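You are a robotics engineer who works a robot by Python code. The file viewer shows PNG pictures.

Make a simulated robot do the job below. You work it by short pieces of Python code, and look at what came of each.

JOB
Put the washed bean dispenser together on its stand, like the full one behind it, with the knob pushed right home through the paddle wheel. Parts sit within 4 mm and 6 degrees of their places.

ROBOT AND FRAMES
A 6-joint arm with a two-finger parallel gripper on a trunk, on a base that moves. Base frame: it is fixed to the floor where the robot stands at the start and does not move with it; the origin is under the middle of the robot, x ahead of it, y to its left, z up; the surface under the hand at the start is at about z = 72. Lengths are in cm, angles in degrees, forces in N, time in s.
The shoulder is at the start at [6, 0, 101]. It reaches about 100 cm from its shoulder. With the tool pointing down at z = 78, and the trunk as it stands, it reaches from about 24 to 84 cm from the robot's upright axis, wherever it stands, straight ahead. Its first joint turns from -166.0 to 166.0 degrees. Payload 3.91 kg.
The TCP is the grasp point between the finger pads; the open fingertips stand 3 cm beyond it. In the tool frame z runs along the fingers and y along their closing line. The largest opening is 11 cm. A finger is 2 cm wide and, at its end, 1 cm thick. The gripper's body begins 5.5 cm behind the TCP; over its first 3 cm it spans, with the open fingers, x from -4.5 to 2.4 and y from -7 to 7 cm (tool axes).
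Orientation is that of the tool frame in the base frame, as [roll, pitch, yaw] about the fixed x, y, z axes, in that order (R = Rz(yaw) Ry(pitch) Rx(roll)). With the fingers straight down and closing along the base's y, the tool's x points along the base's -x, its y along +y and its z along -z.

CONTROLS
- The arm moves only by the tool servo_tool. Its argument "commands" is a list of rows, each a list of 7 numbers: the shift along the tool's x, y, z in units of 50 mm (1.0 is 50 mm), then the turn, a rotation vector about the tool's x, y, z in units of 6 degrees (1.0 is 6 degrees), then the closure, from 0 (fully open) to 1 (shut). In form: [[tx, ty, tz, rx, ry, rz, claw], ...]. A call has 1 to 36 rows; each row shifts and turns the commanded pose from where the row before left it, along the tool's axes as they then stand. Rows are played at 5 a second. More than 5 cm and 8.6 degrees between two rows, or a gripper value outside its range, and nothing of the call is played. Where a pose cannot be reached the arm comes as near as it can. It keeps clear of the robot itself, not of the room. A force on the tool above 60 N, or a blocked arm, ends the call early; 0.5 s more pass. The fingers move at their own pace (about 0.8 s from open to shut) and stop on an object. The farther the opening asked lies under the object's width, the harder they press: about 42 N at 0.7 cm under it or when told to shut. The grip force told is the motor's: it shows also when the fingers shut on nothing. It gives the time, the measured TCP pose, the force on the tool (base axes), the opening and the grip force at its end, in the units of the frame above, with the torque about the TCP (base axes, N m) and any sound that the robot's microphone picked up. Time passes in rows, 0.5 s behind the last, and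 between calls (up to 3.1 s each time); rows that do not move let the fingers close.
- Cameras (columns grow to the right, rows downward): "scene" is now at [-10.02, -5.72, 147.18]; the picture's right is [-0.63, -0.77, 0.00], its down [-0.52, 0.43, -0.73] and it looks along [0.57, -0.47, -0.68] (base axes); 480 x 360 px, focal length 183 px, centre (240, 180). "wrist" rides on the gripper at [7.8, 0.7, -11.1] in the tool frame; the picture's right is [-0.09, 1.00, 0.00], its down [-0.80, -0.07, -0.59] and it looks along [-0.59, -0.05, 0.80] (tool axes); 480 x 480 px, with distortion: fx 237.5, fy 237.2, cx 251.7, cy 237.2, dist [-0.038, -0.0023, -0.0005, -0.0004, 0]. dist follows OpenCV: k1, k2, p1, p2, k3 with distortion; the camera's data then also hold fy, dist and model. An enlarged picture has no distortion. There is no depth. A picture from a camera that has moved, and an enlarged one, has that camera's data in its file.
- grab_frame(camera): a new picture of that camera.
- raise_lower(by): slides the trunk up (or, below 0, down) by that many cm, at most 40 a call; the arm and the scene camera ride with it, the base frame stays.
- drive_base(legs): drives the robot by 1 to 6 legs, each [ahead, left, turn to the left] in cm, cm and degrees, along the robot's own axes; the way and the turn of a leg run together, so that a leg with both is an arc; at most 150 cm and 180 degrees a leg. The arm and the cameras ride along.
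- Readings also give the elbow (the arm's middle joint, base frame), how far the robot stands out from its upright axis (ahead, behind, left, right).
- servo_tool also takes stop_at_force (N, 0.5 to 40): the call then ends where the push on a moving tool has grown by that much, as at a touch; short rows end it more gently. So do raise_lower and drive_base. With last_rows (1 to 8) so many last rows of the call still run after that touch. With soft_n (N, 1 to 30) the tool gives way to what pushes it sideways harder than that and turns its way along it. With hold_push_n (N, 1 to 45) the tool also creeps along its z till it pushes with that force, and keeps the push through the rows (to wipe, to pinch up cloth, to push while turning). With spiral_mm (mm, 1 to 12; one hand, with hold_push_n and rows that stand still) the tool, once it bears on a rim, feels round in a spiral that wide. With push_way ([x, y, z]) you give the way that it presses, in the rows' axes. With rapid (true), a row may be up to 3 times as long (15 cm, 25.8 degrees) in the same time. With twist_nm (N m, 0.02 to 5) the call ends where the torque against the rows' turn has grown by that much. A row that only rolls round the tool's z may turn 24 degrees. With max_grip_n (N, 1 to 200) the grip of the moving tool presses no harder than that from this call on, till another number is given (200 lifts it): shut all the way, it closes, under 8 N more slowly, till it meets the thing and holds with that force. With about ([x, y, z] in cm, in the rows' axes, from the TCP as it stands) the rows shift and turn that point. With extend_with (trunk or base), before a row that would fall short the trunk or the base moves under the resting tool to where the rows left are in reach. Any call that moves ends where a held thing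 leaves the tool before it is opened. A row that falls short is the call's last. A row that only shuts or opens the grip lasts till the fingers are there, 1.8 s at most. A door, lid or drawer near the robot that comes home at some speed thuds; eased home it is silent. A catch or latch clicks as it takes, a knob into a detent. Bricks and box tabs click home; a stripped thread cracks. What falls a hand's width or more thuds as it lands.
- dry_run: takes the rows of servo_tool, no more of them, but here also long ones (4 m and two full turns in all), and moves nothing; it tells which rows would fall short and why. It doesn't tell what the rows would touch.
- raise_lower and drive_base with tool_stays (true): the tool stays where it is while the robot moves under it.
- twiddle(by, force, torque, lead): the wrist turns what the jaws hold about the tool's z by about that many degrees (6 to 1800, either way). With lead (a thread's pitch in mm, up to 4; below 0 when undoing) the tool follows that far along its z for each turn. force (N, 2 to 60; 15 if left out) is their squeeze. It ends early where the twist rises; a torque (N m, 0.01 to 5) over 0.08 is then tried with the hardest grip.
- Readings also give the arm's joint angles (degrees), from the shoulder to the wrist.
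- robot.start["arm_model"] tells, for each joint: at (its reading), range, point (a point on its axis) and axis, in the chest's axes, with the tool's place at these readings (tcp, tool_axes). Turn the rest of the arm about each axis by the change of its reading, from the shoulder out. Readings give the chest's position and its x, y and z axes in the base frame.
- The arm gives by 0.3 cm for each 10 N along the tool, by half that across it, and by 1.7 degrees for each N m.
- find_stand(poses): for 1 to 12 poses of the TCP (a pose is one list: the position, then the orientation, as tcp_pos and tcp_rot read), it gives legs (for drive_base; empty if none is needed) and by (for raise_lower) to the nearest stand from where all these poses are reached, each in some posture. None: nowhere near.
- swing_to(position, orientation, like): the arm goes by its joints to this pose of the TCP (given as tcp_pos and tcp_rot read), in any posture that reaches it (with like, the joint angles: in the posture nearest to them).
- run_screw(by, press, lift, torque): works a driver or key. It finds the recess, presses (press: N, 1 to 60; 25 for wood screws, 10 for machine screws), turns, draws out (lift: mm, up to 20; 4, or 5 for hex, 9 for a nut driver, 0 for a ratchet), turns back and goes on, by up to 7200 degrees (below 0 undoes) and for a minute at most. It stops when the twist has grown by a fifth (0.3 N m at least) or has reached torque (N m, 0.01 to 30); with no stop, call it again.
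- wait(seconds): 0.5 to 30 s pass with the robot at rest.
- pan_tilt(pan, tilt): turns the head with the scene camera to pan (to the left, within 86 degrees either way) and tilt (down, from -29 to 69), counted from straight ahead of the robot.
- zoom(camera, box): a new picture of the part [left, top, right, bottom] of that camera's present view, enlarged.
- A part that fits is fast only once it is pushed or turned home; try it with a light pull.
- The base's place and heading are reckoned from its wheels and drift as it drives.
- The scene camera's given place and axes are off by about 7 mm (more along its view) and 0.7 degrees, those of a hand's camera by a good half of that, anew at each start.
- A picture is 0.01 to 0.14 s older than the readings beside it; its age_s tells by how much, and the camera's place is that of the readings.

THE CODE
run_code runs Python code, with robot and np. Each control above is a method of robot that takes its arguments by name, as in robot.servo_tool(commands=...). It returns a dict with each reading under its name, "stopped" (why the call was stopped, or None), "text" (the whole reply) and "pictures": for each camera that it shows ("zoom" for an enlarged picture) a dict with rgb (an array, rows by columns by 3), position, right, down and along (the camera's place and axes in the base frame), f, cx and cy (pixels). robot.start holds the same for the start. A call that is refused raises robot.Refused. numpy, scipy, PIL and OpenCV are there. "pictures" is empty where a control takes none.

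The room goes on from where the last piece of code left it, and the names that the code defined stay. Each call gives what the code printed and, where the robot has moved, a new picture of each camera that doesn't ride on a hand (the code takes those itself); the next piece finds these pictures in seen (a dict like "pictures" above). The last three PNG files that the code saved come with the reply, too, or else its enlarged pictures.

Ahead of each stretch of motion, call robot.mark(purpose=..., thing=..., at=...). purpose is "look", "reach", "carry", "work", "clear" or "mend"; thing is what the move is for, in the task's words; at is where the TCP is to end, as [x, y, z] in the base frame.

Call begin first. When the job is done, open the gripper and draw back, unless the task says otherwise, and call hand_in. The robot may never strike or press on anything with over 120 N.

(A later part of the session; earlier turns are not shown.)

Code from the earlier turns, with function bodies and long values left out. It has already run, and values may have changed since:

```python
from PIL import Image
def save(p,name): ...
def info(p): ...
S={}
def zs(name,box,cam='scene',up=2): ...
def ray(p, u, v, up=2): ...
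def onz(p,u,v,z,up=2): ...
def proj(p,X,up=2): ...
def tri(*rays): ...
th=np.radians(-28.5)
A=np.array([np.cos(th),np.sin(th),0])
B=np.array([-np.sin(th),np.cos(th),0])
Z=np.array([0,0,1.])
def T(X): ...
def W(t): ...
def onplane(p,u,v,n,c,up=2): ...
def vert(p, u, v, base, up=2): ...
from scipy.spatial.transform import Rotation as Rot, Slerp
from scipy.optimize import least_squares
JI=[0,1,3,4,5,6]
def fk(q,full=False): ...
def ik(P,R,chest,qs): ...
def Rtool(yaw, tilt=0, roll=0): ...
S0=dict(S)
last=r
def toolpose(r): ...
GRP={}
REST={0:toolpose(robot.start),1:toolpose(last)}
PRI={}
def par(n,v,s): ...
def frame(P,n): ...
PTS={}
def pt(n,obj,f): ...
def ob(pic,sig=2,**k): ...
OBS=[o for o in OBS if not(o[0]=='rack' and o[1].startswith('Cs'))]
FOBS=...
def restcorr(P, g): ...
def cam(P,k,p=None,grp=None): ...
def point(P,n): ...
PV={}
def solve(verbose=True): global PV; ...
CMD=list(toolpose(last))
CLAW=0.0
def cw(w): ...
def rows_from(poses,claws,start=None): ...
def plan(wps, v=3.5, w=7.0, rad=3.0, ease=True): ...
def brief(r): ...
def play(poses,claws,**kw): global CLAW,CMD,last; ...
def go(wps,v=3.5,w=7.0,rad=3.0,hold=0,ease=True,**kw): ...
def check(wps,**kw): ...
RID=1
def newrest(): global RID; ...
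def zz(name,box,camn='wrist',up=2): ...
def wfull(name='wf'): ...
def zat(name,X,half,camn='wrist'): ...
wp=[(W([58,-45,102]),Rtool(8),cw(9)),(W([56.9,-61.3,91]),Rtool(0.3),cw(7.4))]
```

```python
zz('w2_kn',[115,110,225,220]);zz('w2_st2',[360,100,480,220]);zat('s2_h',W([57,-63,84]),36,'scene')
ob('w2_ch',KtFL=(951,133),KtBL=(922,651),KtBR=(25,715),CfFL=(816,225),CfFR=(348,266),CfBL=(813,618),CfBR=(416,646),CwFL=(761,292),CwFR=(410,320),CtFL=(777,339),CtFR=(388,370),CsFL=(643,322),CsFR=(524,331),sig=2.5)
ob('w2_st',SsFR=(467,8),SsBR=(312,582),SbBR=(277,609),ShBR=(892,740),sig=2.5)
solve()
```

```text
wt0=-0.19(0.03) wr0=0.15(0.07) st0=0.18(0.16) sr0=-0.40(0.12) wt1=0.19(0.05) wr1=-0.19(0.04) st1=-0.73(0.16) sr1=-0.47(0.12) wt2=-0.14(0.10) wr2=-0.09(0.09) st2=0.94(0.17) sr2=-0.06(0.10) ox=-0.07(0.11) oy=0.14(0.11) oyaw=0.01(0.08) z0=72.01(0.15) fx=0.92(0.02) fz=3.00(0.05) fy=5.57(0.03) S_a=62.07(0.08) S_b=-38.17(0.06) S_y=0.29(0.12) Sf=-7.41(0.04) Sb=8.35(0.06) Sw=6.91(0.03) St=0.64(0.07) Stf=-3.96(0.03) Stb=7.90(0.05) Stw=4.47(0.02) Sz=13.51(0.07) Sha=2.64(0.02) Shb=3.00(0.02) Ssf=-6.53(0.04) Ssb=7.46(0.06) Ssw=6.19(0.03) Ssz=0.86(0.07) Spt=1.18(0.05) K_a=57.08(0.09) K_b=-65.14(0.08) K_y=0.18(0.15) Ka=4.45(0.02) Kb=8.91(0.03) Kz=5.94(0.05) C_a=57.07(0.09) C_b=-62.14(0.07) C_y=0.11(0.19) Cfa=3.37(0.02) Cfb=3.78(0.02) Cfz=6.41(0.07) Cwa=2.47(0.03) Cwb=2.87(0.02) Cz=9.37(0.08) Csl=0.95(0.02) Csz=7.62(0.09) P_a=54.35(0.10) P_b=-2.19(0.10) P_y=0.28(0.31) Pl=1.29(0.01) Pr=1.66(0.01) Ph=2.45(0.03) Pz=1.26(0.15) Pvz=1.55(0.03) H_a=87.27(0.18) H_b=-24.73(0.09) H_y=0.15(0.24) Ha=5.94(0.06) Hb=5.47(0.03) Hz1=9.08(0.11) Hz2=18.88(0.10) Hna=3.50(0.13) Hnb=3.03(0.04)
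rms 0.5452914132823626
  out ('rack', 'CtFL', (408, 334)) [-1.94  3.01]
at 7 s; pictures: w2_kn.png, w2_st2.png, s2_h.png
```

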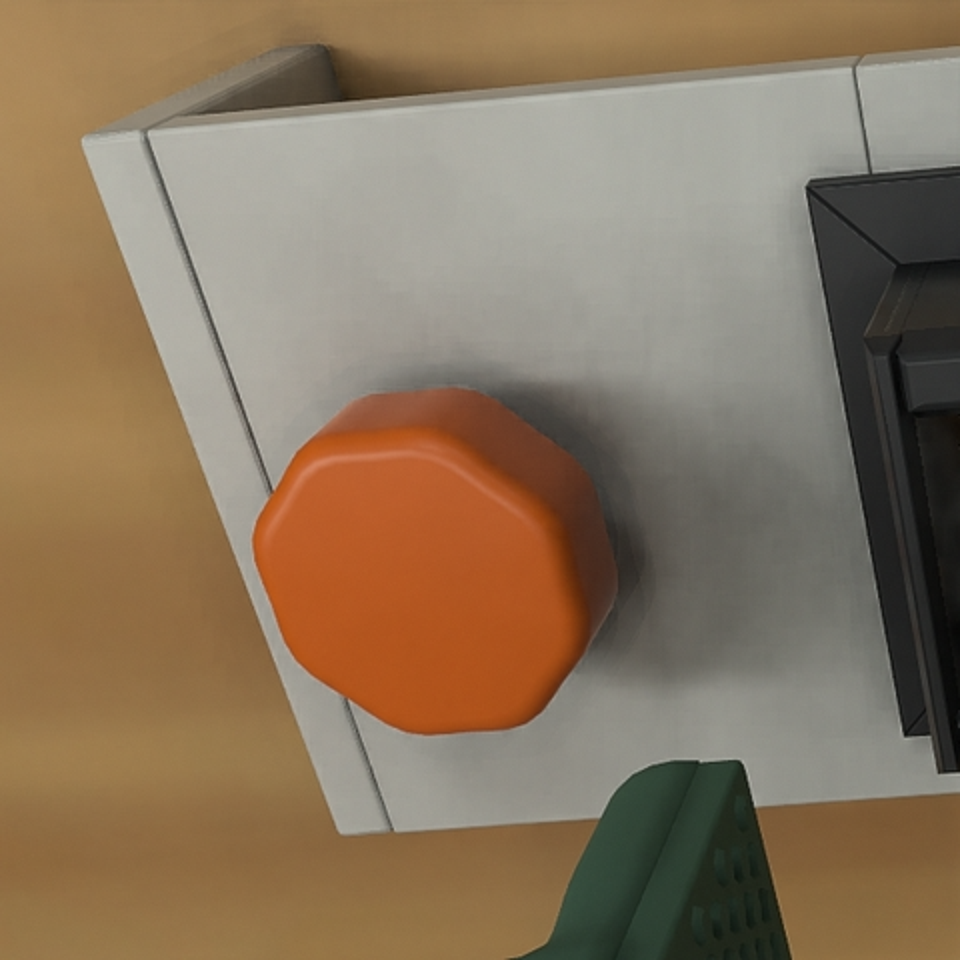

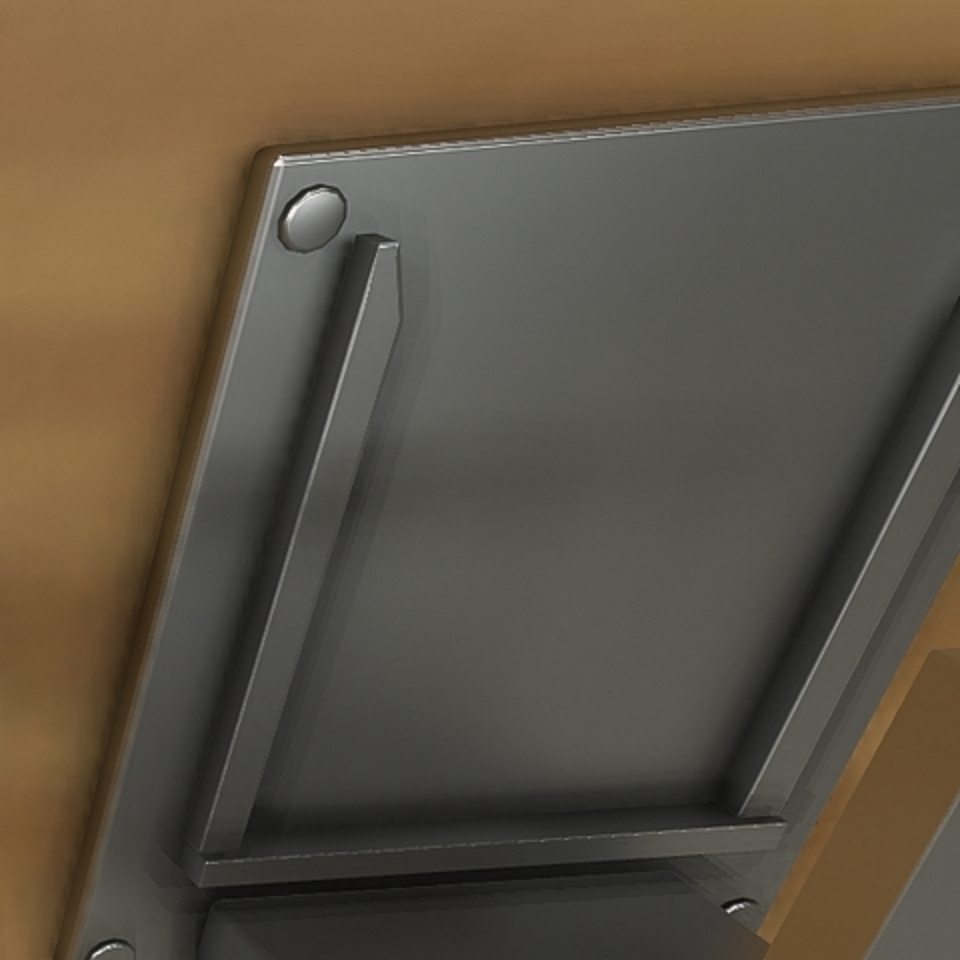

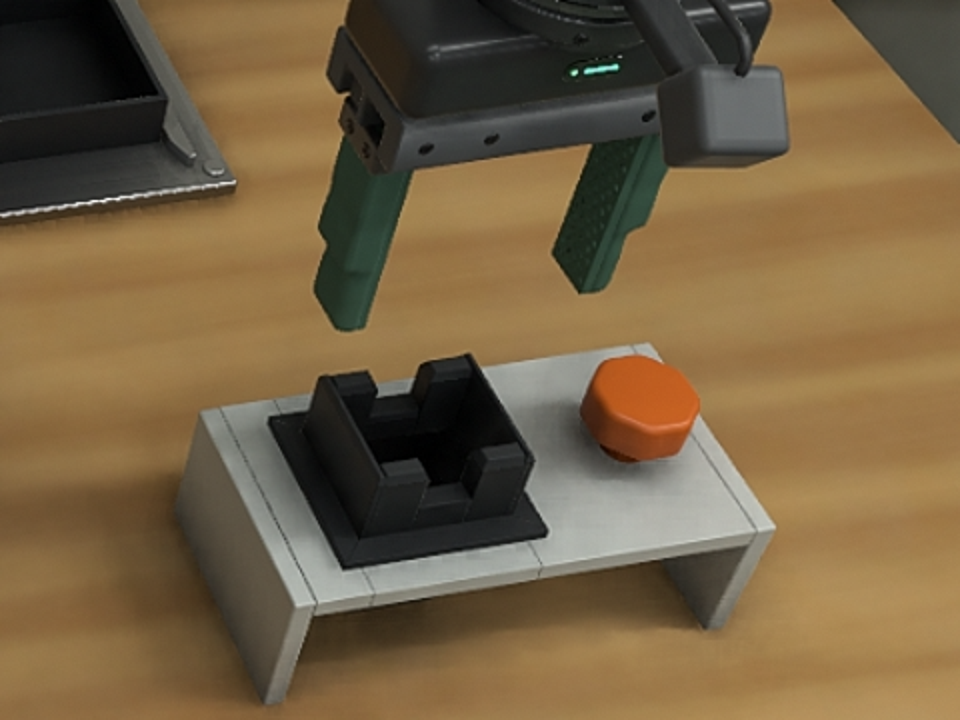

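```python
ob('w2_kn',KtFR=(82,139),KtBR=(340,835),CfFR=(806,187),CfBR=(904,737),sig=3.5)
ob('w2_st2',SsFR=(314,219),SbFR=(277,160),sig=3.5)
solve(False)
print({k:round(v,2) for k,v in PV.items() if k.startswith(('nw','C_','S_'))})
def chest(r): return np.array(r['chest position']),np.array(r['chest axes']).T
def fkr(r):
    c,M=chest(r);p,R=fk(np.array(r['joint angles'])[JI]);return c+M@p,M@R
print(T(fkr(last)[0]))
go([(W([57.13,-62.0,86]),Rtool(0.1),cw(7.4)),(W([57.13,-62.0,81.85]),Rtool(0.1),cw(7.4))],v=2.5)
r=play([tuple(CMD)],[1.0],max_grip_n=25)
print(T(fkr(last)[0]))
newrest();zat('w3_ch',W([57,-62,80]),110);zat('s3_h',W([57,-63,80]),30,'scene')
```

```text
{'S_a': np.float64(62.06), 'S_b': np.float64(-38.17), 'S_y': np.float64(0.26), 'C_a': np.float64(57.07), 'C_b': np.float64(-62.14), 'C_y': np.float64(0.1), 'nw0_0': np.float64(-0.0), 'nw0_1': np.float64(0.05), 'nw0_2': np.float64(-0.01), 'nw0_3': np.float64(-0.14), 'nw0_4': np.float64(0.03), 'nw0_5': np.float64(-0.03), 'nw1_0': np.float64(-0.04), 'nw1_1': np.float64(-0.06), 'nw1_2': np.float64(0.05), 'nw1_3': np.float64(0.01), 'nw1_4': np.float64(0.04), 'nw1_5': np.float64(-0.06), 'nw2_0': np.float64(0.04), 'nw2_1': np.float64(0.01), 'nw2_2': np.float64(-0.03), 'nw2_3': np.float64(0.01), 'nw2_4': np.float64(-0.03), 'nw2_5': np.float64(0.02)}
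[ 56.67 -61.4   91.22]
t 8.7 stopped None | tcp(T) [ 56.92 -62.08  81.88] cmd [ 57.13 -62.    81.85] drot [-0.   0.1 -0.1] F(T) [0.02 0.81 0.3 ] M [-0.03 -0.01  0.02] w 7.38 grip 0.0 q [76.0, 62.8, 0.0, 57.6, -0.2, 59.6, -47.3]
   > joints allow a turn about the tool's z of: [220.0, -120.0]
t 9.8 stopped None | tcp(T) [ 56.96 -62.13  82.1 ] cmd [ 57.13 -62.    81.85] drot [ 0.1 -0.2 -0.1] F(T) [-0.41 -1.13  0.5 ] M [-0.02  0.01 -0.03] w 5.71 grip 23.0 q [76.1, 62.6, 0.0, 57.9, 0.1, 59.3, -47.6]
   > mean force: [0.14, -0.07, -0.05]
   > joints allow a turn about the tool's z of: [220.0, -120.0]
[ 56.88 -61.97  82.02]
at 10 s; pictures: scene, w3_ch.png, s3_h.png
```

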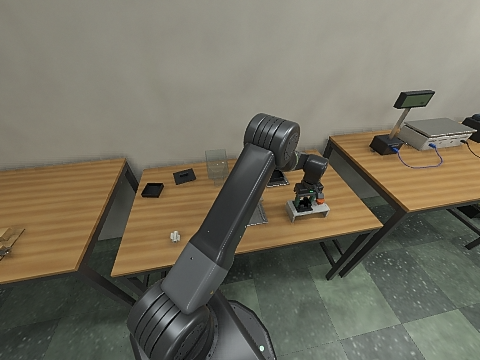

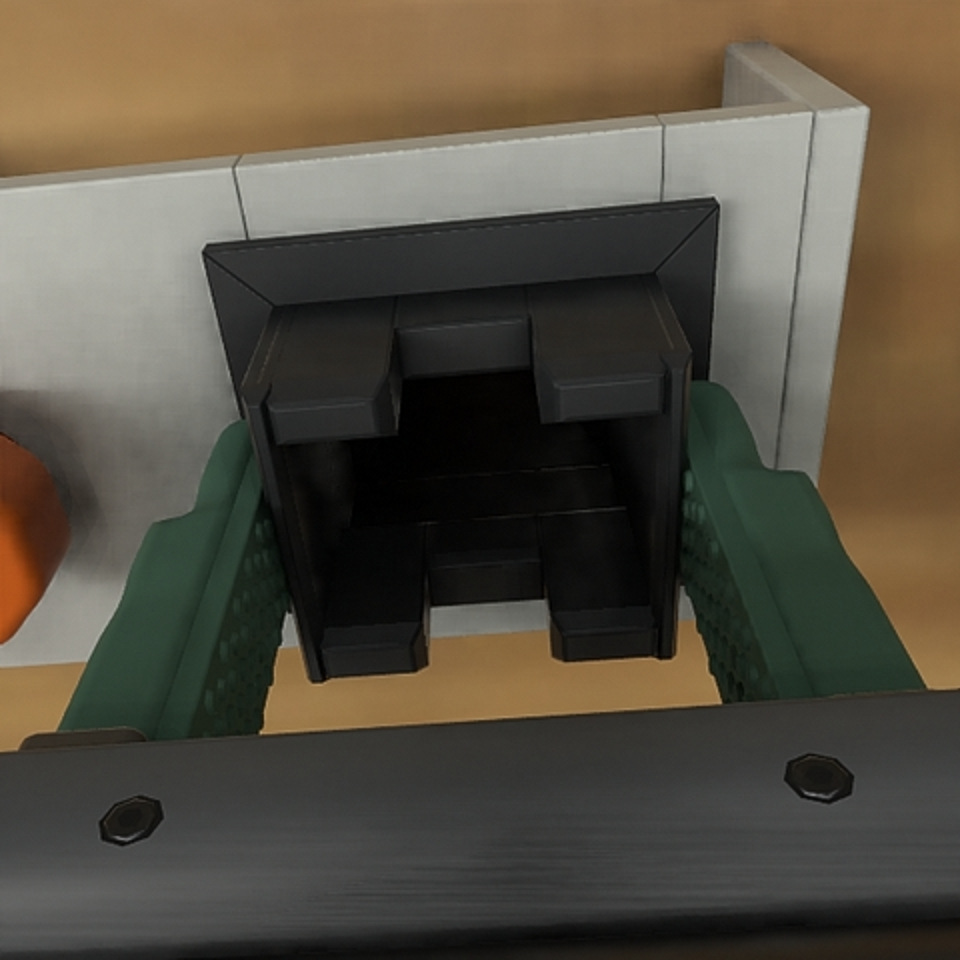

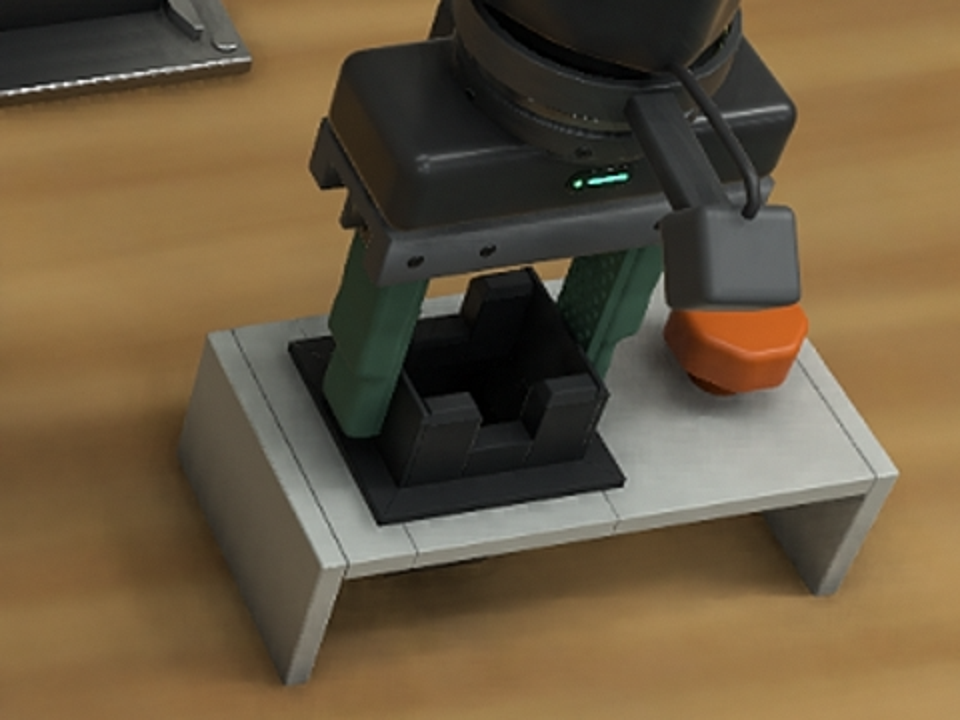

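```python
ob('w3_ch',KtFL=(869,107),CfFL=(719,203),CfFR=(203,252),CwFL=(655,273),CwFR=(275,306),CtFL=(693,356),CtFR=(242,392),CsFL=(530,316),CsFR=(395,328),sig=2.5)
solve(False);print({k:round(float(v),2) for k,v in PV.items() if k.startswith(('nw3','C','S_','Sz','K','w'))})
CMD[0]=CMD[0]+W([-.18,-.1,.17])
c=T(CMD[0]);print(c)
robot.mark(purpose='carry',thing='chute onto the stand',at=W([61.95,-38.15,89.6]).tolist())
wp=[(W([c[0],c[1],91]),Rtool(0.1),1),(W([58.5,-55,98.5]),Rtool(0.1),1),(W([61.95,-38.15,98.5]),Rtool(0.25),1),(W([61.95,-38.15,95.5]),Rtool(0.25),1)]
go(wp,v=3,rad=3)
newrest();zat('w4_ch',W([61,-38,88]),110);zat('s4_h',W([62,-38,88]),30,'scene')
```

```text
{'wt0': -0.19, 'wr0': 0.14, 'wt1': 0.19, 'wr1': -0.19, 'wt2': -0.12, 'wr2': -0.07, 'S_a': 62.05, 'S_b': -38.14, 'S_y': 0.23, 'Sz': 13.53, 'K_a': 57.07, 'K_b': -65.11, 'K_y': 0.09, 'Ka': 4.44, 'Kb': 8.91, 'Kz': 5.94, 'C_a': 57.04, 'C_b': -62.09, 'C_y': 0.06, 'Cfa': 3.38, 'Cfb': 3.78, 'Cfz': 6.42, 'Cwa': 2.47, 'Cwb': 2.87, 'Cz': 9.4, 'Csl': 0.95, 'Csz': 7.65, 'nw3_0': -0.0, 'nw3_1': -0.04, 'nw3_2': 0.02, 'nw3_3': -0.01, 'nw3_4': -0.0, 'nw3_5': 0.01}
[ 56.95 -62.1   82.02]
t 13.5 stopped None | tcp(T) [ 62.12 -38.12  95.56] cmd [ 61.95 -38.15  95.5 ] drot [ 0.   -0.1  -0.25] F(T) [ 0.33 -0.62 -1.  ] M [ 0.04 -0.   -0.01] w 5.71 grip 23.3 q [54.0, 38.0, 0.0, 81.1, 0.1, 60.7, -25.4]
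   > joints allow a turn about the tool's z of: [190.0, -140.0]
at 13 s; pictures: scene, w4_ch.png, s4_h.png
```

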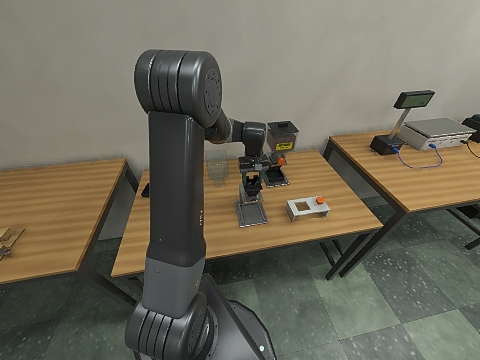

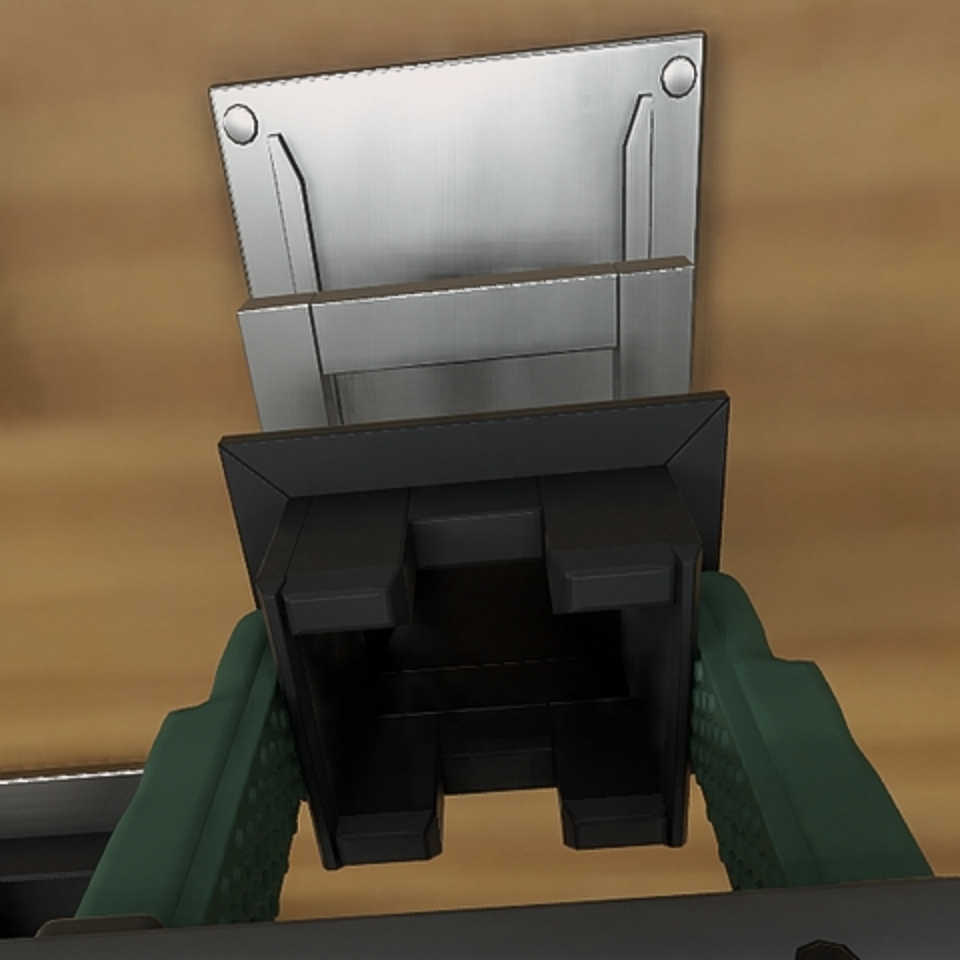

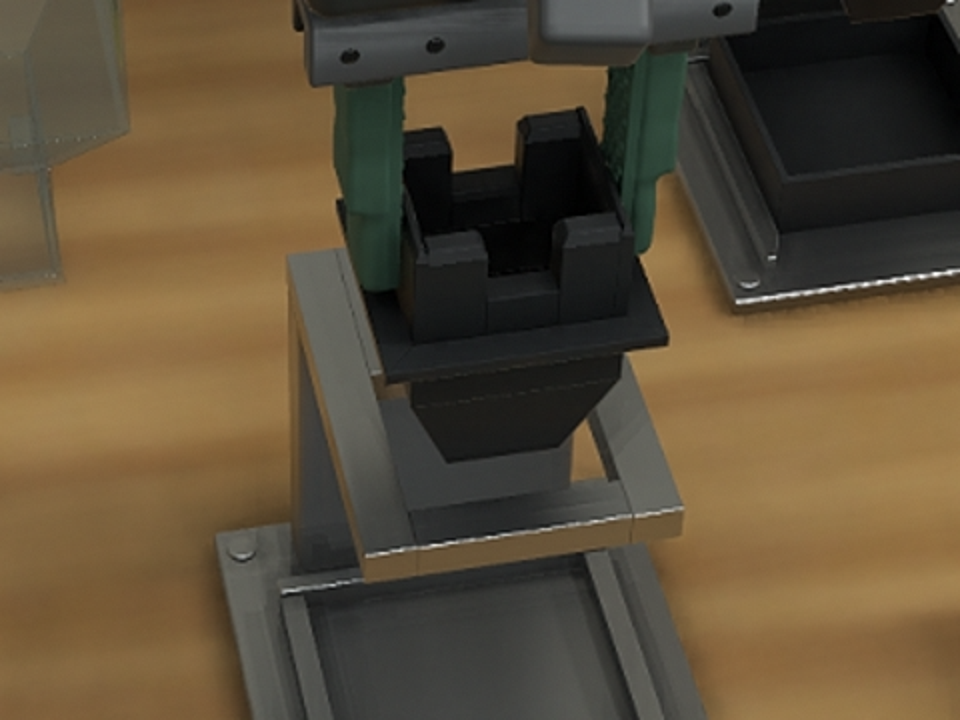

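```python
ob('w4_ch',SbFL=(704,35),SbFR=(210,89),SsFL=(679,77),SsFR=(240,125),StFL=(694,265),StFR=(238,312),ShFL=(617,347),ShFR=(323,375),sig=2)
ob('s4_h',StFL=(364,556),StFR=(683,508),StBL=(287,257),ShFL=(409,512),ShFR=(618,480),SsBL=(242,546),SbBL=(216,534),sig=2.5)
solve(False);print({k:round(float(v),2) for k,v in PV.items() if k.startswith(('nw4','S','w'))})
def fitrigid(obs,x0,free=(0,1,2,5),model=None):
    # obs: (pic, local xyz, uv); x=(a,b,z,rx,ry,rz) table frame
    x0=np.array(x0,float);C={k:cam(PV,k) for k in {o[0] for o in obs}};Rt=np.array([A,B,Z]).T
    def f(y):
        x=x0.copy();x[list(free)]=y;R=Rt@Rot.from_rotvec(np.radians(x[3:])).as_matrix()
        return np.concatenate([proj(C[k],W(x[:3])+R@np.array(l))[0]-uv for k,l,uv in obs])
    s=least_squares(f,x0[list(free)],loss='soft_l1',f_scale=3);x=x0.copy();x[list(free)]=s.x
    print('fit',x,'res',s.fun.round(0).astype(int).tolist());return x
def cl(n): v=np.array(PTS[n][1](PV));v[2]-=PV['Cfz'];return v
o=[('w4_ch',cl(n),uv) for n,uv in dict(CfFL=(729,398),CfFR=(219,444),CwFL=(666,466),CwFR=(290,498),CtFL=(702,545),CtFR=(256,581),CsFL=(541,508),CsFR=(410,520)).items()]
o2=[('s4_h',cl(n),uv) for n,uv in dict(CfFL=(386,376),CfFR=(668,336),CwFL=(414,343),CwFR=(628,313),CsFL=(488,304),CsFR=(556,295)).items()]
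fitrigid(o,[62,-38,92,0,0,0]);fitrigid(o+o2,[62,-38,92,0,0,0]);fitrigid(o+o2,[62,-38,92,0,0,0],range(6))
```

```text
{'wt0': -0.19, 'wr0': 0.14, 'wt1': 0.19, 'wr1': -0.18, 'wt2': -0.13, 'wr2': -0.07, 'S_a': 62.0, 'S_b': -38.11, 'S_y': 0.21, 'Sf': -7.4, 'Sb': 8.35, 'Sw': 6.9, 'St': 0.67, 'Stf': -3.97, 'Stb': 7.89, 'Stw': 4.47, 'Sz': 13.54, 'Sha': 2.64, 'Shb': 3.0, 'Ssf': -6.52, 'Ssb': 7.46, 'Ssw': 6.19, 'Ssz': 0.9, 'Spt': 1.17, 'nw4_0': 0.08, 'nw4_1': -0.12, 'nw4_2': 0.04, 'nw4_3': -0.04, 'nw4_4': -0.04, 'nw4_5': 0.01}
fit [ 62.04 -38.03  91.85   0.     0.    -0.01] res [0, 0, -1, 0, -1, 0, 0, 0, -1, 1, 1, 1, 2, -1, -1, -2]
fit [ 62.03 -38.04  91.87   0.     0.     0.02] res [0, 0, -2, 0, -1, 0, -1, 0, -1, 1, 0, 1, 1, -1, -1, -2, -1, -1, 0, 0, -2, 3, -3, 3, -3, -2, 1, -2]
fit [ 62.04 -38.04  91.89  -0.    -0.36   0.02] res [0, 0, -1, 1, -1, 0, -1, 1, -1, 0, 0, 0, 1, -1, -1, -2, -1, -1, 0, 0, -2, 2, -3, 3, -3, -2, 1, -2]
at 13 s; pictures: none, as the robot has not moved
```

```python
go([(W([61.91,-38.22,92.0]),Rtool(0.4),1),(W([61.91,-38.22,89.35]),Rtool(0.4),1)],v=1.0,stop_at_force=5)
newrest();zat('s5_h',W([62,-38,86]),24,'scene')
```

```text
t 16.9 stopped stopped in row 9: the force on the tool changed by as much as was asked; the commanded pose now lies on the row's line, as far along as the tool got | tcp(T) [ 61.84 -38.33  89.61] cmd [ 61.84 -38.33  89.61] drot [0. 0. 0.] F(T) [ 0.96 -0.5  -0.6 ] M [-0.07 -0.    0.01] w 5.71 grip 22.8 q [54.2, 43.2, 0.0, 83.7, 0.1, 52.9, -26.1]
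   > joints allow a turn about the tool's z of: [190.0, -140.0]
   > stopped in row 9: the force on the tool changed by as much as was asked; the commanded pose now lies on the row's line, as far along as the tool got
at 17 s; pictures: scene, s5_h.png
```

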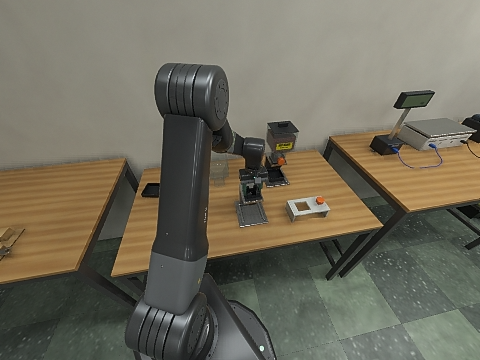

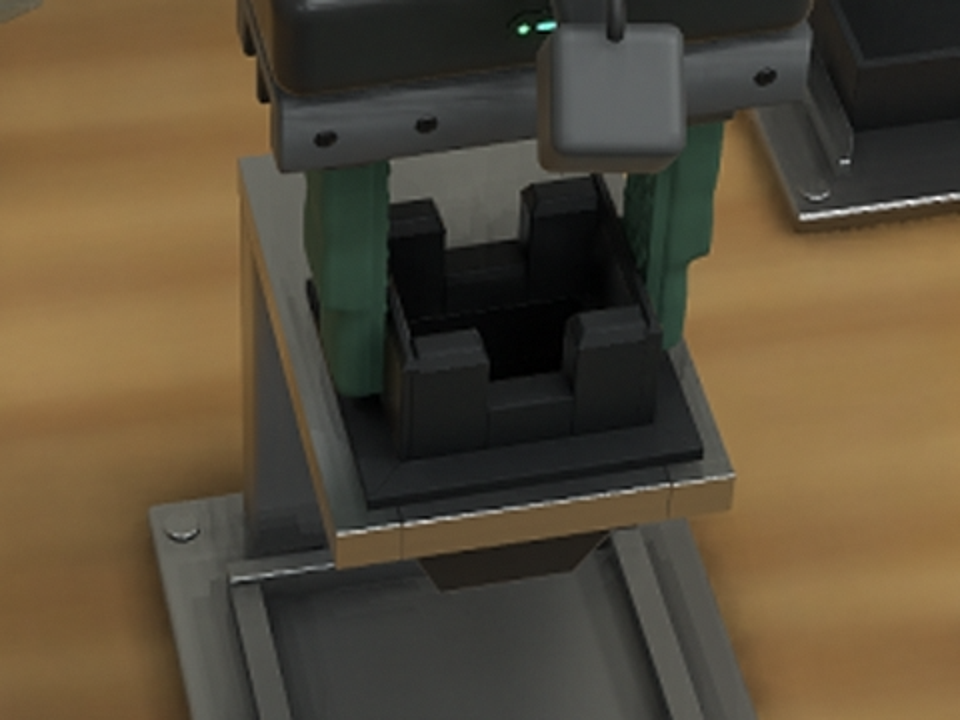

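```python
CMD=[W([61.91,-38.22,89.62]),Rtool(0.4)]
robot.mark(purpose='clear',thing='chute',at=W([61.9,-38.2,95]).tolist())
play([tuple(CMD)],[cw(7.2)])
robot.mark(purpose='reach',thing='paddle wheel',at=W([54.35,-2.2,76.2]).tolist())
wp=[(W([61.91,-38.22,96]),Rtool(0.4),cw(7.2)),(W([57,-15,93]),Rtool(60),cw(7.2)),(W([54.35,-2.2,81.5]),Rtool(90.3),cw(7.2))]
check(wp,rad=4);go(wp,rad=4)
newrest();zat('w6_wh',W([54.35,-2.2,73.7]),50);zat('s6_st',W([62,-38,86]),20,'scene');zat('s6_wh',W([54.35,-2.2,76]),24,'scene')
```

```text
t 17.4 stopped None | tcp(T) [ 61.95 -38.08  89.65] cmd [ 61.91 -38.22  89.62] drot [ 0.  -0.2  0.1] F(T) [-0.8   1.27 -0.4 ] M [-0.01 -0.04  0.  ] w 7.2 grip 0.0 q [54.1, 43.1, 0.0, 83.7, 0.1, 53.0, -26.1]
   > mean force: [0.05, -0.08, -0.27]
   > joints allow a turn about the tool's z of: [190.0, -140.0]
18 rows every row is in reach
t 21.5 stopped None | tcp(T) [54.39 -2.   81.69] cmd [54.35 -2.2  81.5 ] drot [-0.3 -0.1  0. ] F(T) [-0.08 -0.27  0.7 ] M [0.01 0.   0.03] w 7.2 grip 0.0 q [5.8, 41.3, 0.0, 111.8, -0.7, 27.0, -67.0]
   > joints allow a turn about the tool's z of: [240.0, -100.0]
at 22 s; pictures: scene, w6_wh.png, s6_st.png, s6_wh.png
```

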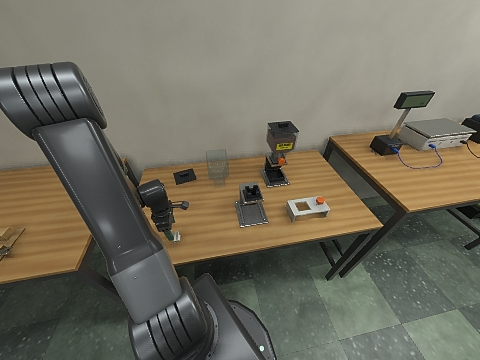

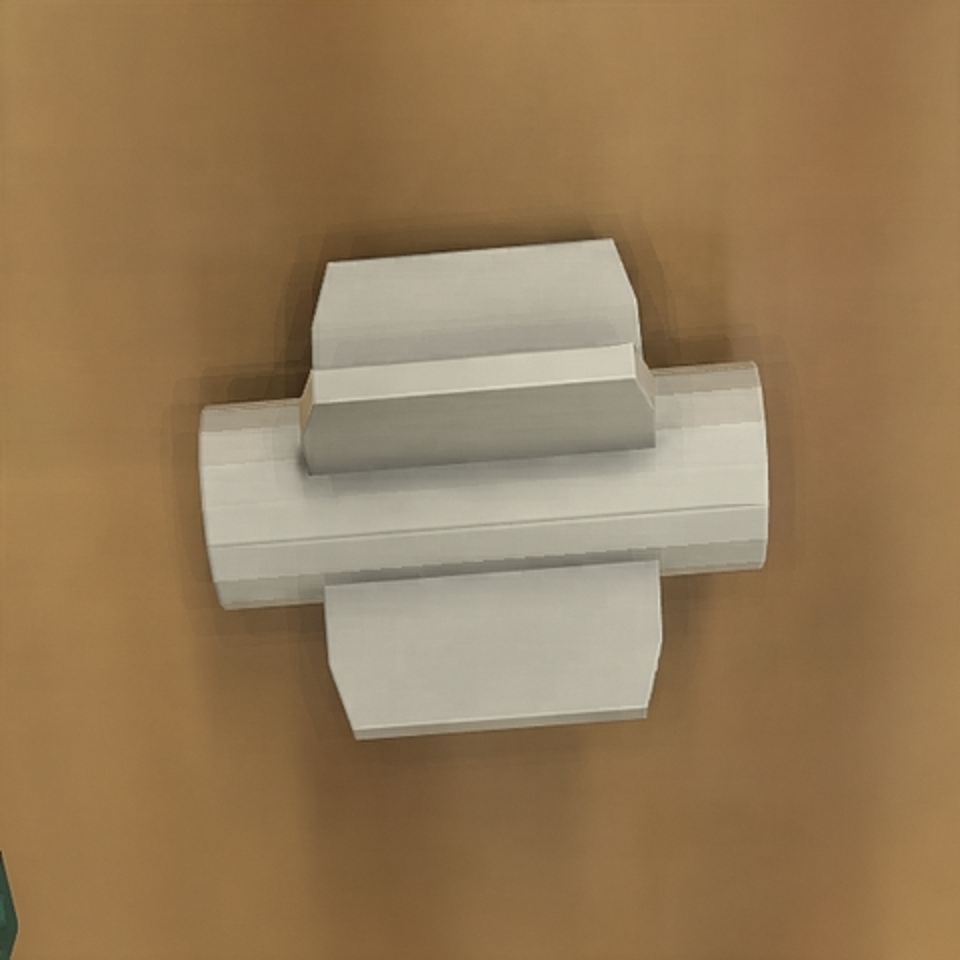

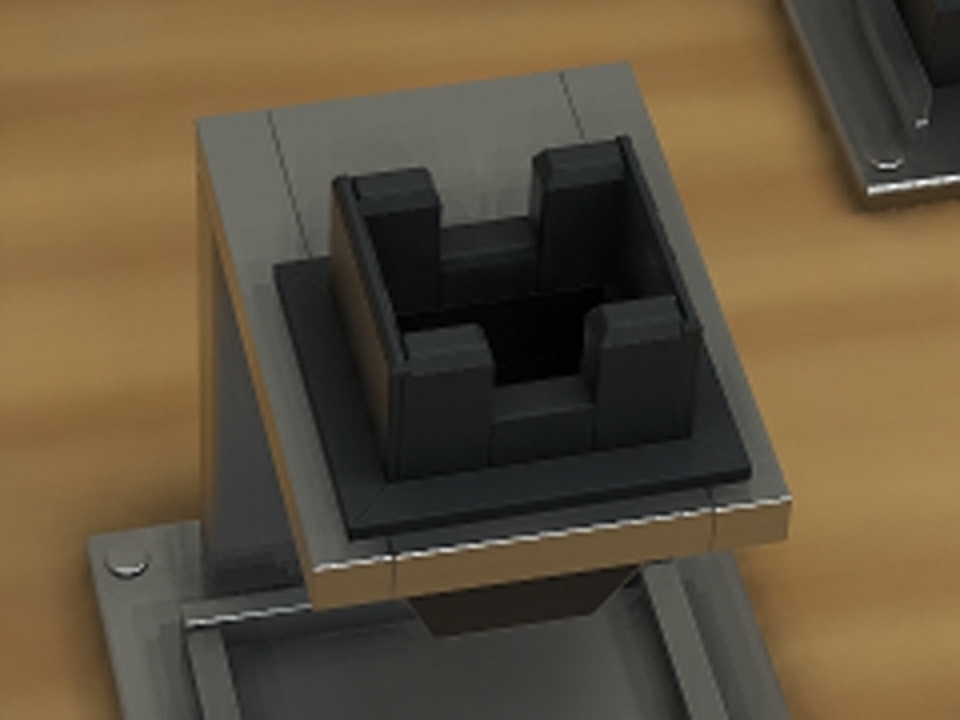

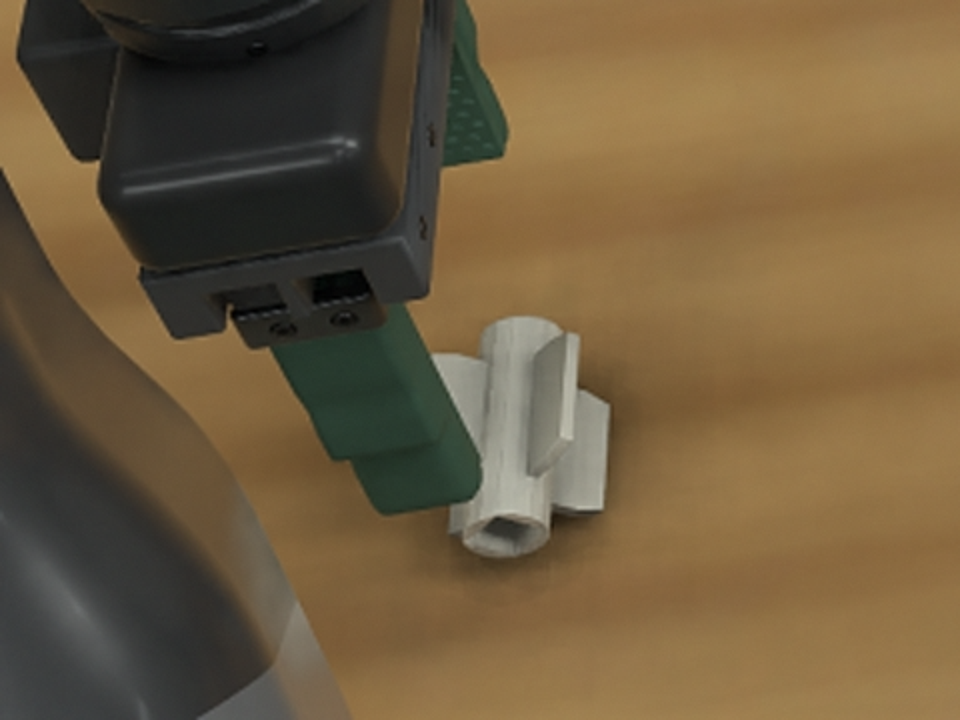

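```python
OBS=[o for o in OBS if not o[1].startswith('P')]
for n,v in dict(PRv=2.25,Pt=.3,Phr=.87).items(): par(n,v,1)
k=.7071
for s,sn in((1,'L'),(-1,'R')):
    for t,tn in((-1,'F'),(1,'B')):
        pt('Pu'+tn+sn,'P',lambda P,s=s,t=t:(t*P['Pl'],s*.7071*(P['PRv']-P['Pt']/2),P['Pz']+.7071*(P['PRv']+P['Pt']/2)))
        pt('Po'+tn+sn,'P',lambda P,s=s,t=t:(t*P['Pl'],s*.7071*(P['PRv']+P['Pt']/2),P['Pz']+.7071*(P['PRv']-P['Pt']/2)))
        pt('Pd'+tn+sn,'P',lambda P,s=s,t=t:(t*P['Pl'],s*.7071*(P['PRv']+P['Pt']/2),P['Pz']-.7071*(P['PRv']-P['Pt']/2)))
pt('PsF','P',lambda P:(-P['Ph'],0,P['Pz']+P['Phr']));pt('PsB','P',lambda P:(P['Ph'],0,P['Pz']+P['Phr']))
ob('w6_wh',PoBR=(313,371),PoFR=(633,344),PuBR=(312,405),PuFR=(636,378),PuBL=(355,730),PuFL=(646,708),PoBL=(357,741),PoFL=(647,717),PdBR=(328,264),PdFR=(611,239),PsB=(210,548),PsF=(767,504),sig=3)
ob('w1_wheel',PoFR=(432,360),PuFR=(449,368),PoBR=(334,555),PuBR=(350,564),PuFL=(631,465),PoFL=(639,470),PoBL=(536,657),PdFR=(391,335),PdBR=(299,519),PsF=(566,317),PsB=(383,680),sig=3)
ob('w_wheel',PhF=(540,331),PoFR=(393,386),PuFR=(407,392),PoFL=(609,478),PoBR=(345,550),PoBL=(555,636),PdFR=(424,333),PdFL=(628,420),sig=3)
ob('s6_wh',PuFR=(561,440),PoFR=(573,437),PuBR=(568,333),PoBR=(579,335),PdFR=(603,510),PdBR=(610,405),PhF=(505,535),sig=3)
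ob('wheel',PhF=(479,437),PdFR=(537,430),PdFL=(432,446))
ob('s6_st',StFL=(313,570),StFR=(792,498),StBL=(195,121),StBR=(630,62),SsBL=(128,561),SbBL=(88,537),sig=3)
solve()
o=[('s6_st',cl(n),uv) for n,uv in dict(CfFL=(349,531),CfFR=(751,471),CfBL=(273,268),CwFL=(388,482),CwFR=(693,437),CsFL=(493,422),CsFR=(593,407)).items()]
fitrigid(o,[62,-38,86,0,0,0],(0,1,5))
print(T(fkr(last)[0]))
```

```text
wt0=-0.20(0.03) wr0=0.19(0.06) st0=0.09(0.13) sr0=-0.42(0.10) wt1=0.20(0.05) wr1=-0.18(0.04) st1=-0.69(0.14) sr1=-0.45(0.09) wt2=-0.15(0.08) wr2=-0.03(0.07) st2=1.00(0.12) sr2=-0.04(0.08) ox=-0.02(0.09) oy=0.13(0.10) oyaw=-0.04(0.08) z0=72.02(0.12) fx=0.92(0.02) fz=3.02(0.05) fy=5.57(0.02) S_a=61.97(0.06) S_b=-38.12(0.04) S_y=0.18(0.09) Sf=-7.40(0.03) Sb=8.33(0.05) Sw=6.90(0.02) St=0.67(0.06) Stf=-3.97(0.02) Stb=7.88(0.04) Stw=4.47(0.01) Sz=13.53(0.06) Sha=2.64(0.02) Shb=3.00(0.01) Ssf=-6.52(0.03) Ssb=7.43(0.05) Ssw=6.19(0.02) Ssz=0.89(0.06) Spt=1.17(0.05) K_a=56.99(0.07) K_b=-65.07(0.06) K_y=0.08(0.11) Ka=4.44(0.02) Kb=8.91(0.02) Kz=5.93(0.05) C_a=56.97(0.07) C_b=-62.06(0.05) C_y=0.05(0.15) Cfa=3.37(0.02) Cfb=3.78(0.02) Cfz=6.40(0.06) Cwa=2.46(0.02) Cwb=2.87(0.02) Cz=9.39(0.07) Csl=0.95(0.02) Csz=7.64(0.07) P_a=54.29(0.05) P_b=-2.19(0.06) P_y=0.10(0.18) Pl=1.30(0.01) Pr=1.65(5.00) Ph=2.45(0.02) Pz=1.48(0.11) Pvz=1.55(5.00) H_a=87.13(0.15) H_b=-24.74(0.07) H_y=0.08(0.23) Ha=5.92(0.06) Hb=5.46(0.03) Hz1=9.10(0.10) Hz2=18.89(0.09) Hna=3.44(0.13) Hnb=3.02(0.04) PRv=2.22(0.01) Pt=0.29(0.02) Phr=0.85(0.05)
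rms 0.5346382213921609
  out ('rack', 'CtFL', (408, 334)) [-1.93  2.73]
  out ('w1_wheel', 'PsF', (566, 317)) [2.41 1.18]
fit [ 61.86 -38.14  86.     0.     0.     0.91] res [1, -1, 1, -4, 1, -2, 0, 3, -3, 1, -1, 2, 1, 1]
[54.39 -2.07 81.87]
at 22 s; pictures: none, as the robot has not moved
```

```python
go([(W([54.27,-2.3,75.9]),Rtool(90.1),cw(6.4))],v=2.0)
r=play([tuple(CMD)],[1.0],max_grip_n=10)
print(T(fkr(last)[0]))
newrest();zat('w7_wh',W([54.3,-2.2,73.7]),70);zat('s7_wh',W([54.35,-2.2,74]),20,'scene')
```

```text
t 24.9 stopped None | tcp(T) [54.42 -2.37 75.84] cmd [54.27 -2.3  75.9 ] drot [-0.2 -0.1  0.2] F(T) [-0.22 -0.01  1.  ] M [-0.01 -0.    0.04] w 6.44 grip 0.1 q [6.2, 50.6, 0.0, 111.6, -0.8, 17.9, -67.2]
   > joints allow a turn about the tool's z of: [240.0, -100.0]
t 26.7 stopped None | tcp(T) [54.45 -2.39 75.81] cmd [54.27 -2.3  75.9 ] drot [-0.2  0.3  0.2] F(T) [-0.25  0.66 -0.1 ] M [-0.02 -0.    0.  ] w 4.87 grip 10.7 q [6.4, 50.6, 0.0, 111.2, 0.1, 18.4, -68.3]
   > mean force: [-0.07, -0.19, -0.02]
   > joints allow a turn about the tool's z of: [240.0, -100.0]
[54.42 -2.33 75.98]
at 27 s; pictures: scene, w7_wh.png, s7_wh.png
```

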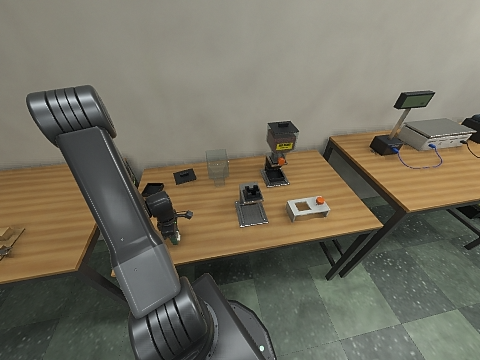

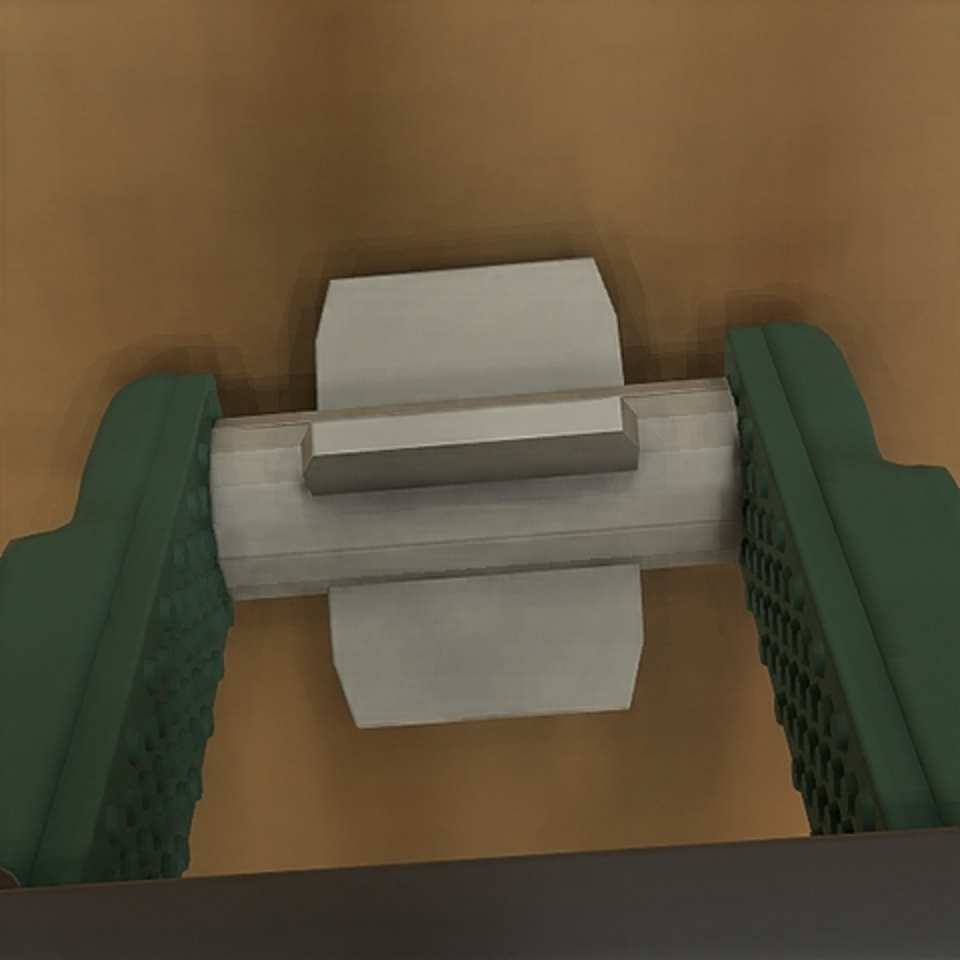

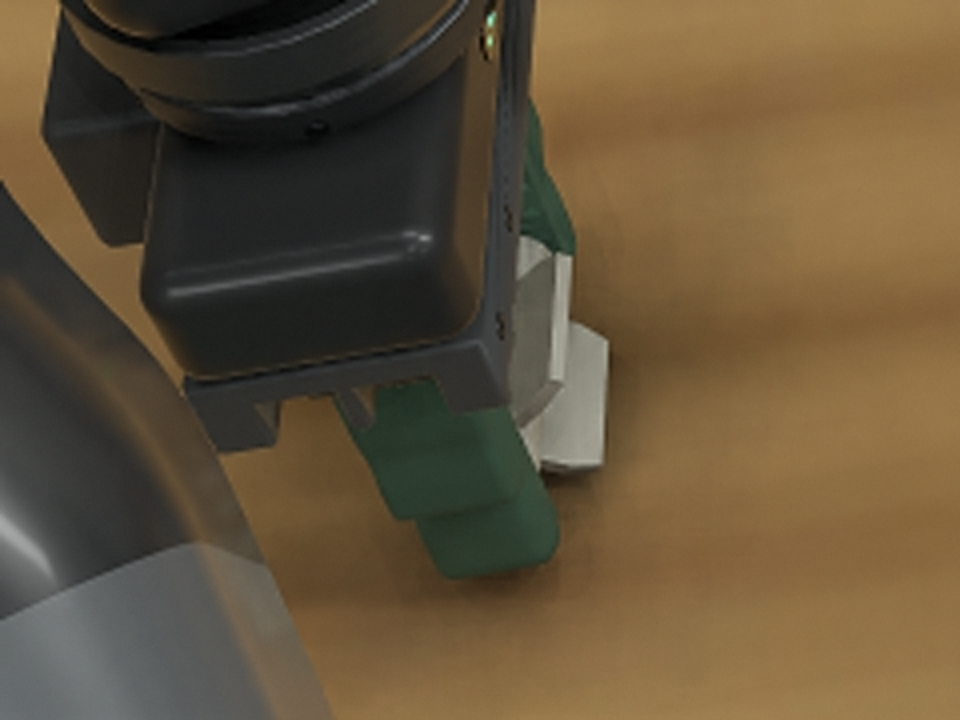

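```python
def pl(n): v=np.array(PTS[n][1](PV));v[2]-=PV['Pz'];return v
wobs=dict(PoBR=(311,423),PoFR=(620,397),PuBR=(311,456),PuFR=(624,430),PuBL=(358,728),PuFL=(630,708),PdBR=(330,281),PdFR=(594,258),PsB=(219,560),PsF=(742,519))
x=fitrigid([('w7_wh',pl(n),uv) for n,uv in wobs.items()],[54.3,-2.2,73.6,0,0,0],(0,1,2,3,5))
p0,R=REST[RID];print('wheel in tool',R.T@(W(x[:3])-p0))
robot.mark(purpose='carry',thing='paddle wheel into the chute',at=W([61.9,-38.15,90.4]).tolist())
c=T(CMD[0])
wp=[(W([c[0],c[1],83]),Rtool(90.1),1),(W([59,-23,97]),Rtool(90.3),1),(W([61.9,-38.2,97]),Rtool(90.5),1),(W([61.9,-38.2,94.2]),Rtool(90.5),1)]
go(wp,v=3.2,rad=4)
newrest();zat('w8_wh',W([62,-38.1,89]),90);zat('s8_wh',W([62,-38.1,88]),20,'scene');wfull()
```

```text
fit [54.38 -2.08 73.68 -0.25  0.    0.42] res [0, 0, 0, 0, 2, 0, -1, 1, -2, 0, 1, -1, 0, 0, -1, 0, -1, 0, 2, -1]
wheel in tool [-0.32  0.06  2.13]
t 31.3 stopped None | tcp(T) [ 62.06 -38.3   94.28] cmd [ 61.9 -38.2  94.2] drot [-0.1  0.2 -0.2] F(T) [ 0.37 -0.26  0.  ] M [-0.04  0.01 -0.02] w 4.87 grip 11.4 q [54.2, 39.0, 0.0, 81.6, -0.2, 59.6, -115.9]
   > joints allow a turn about the tool's z of: [280.0, -50.0]
at 31 s; pictures: scene, w8_wh.png, s8_wh.png, wf.png
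```

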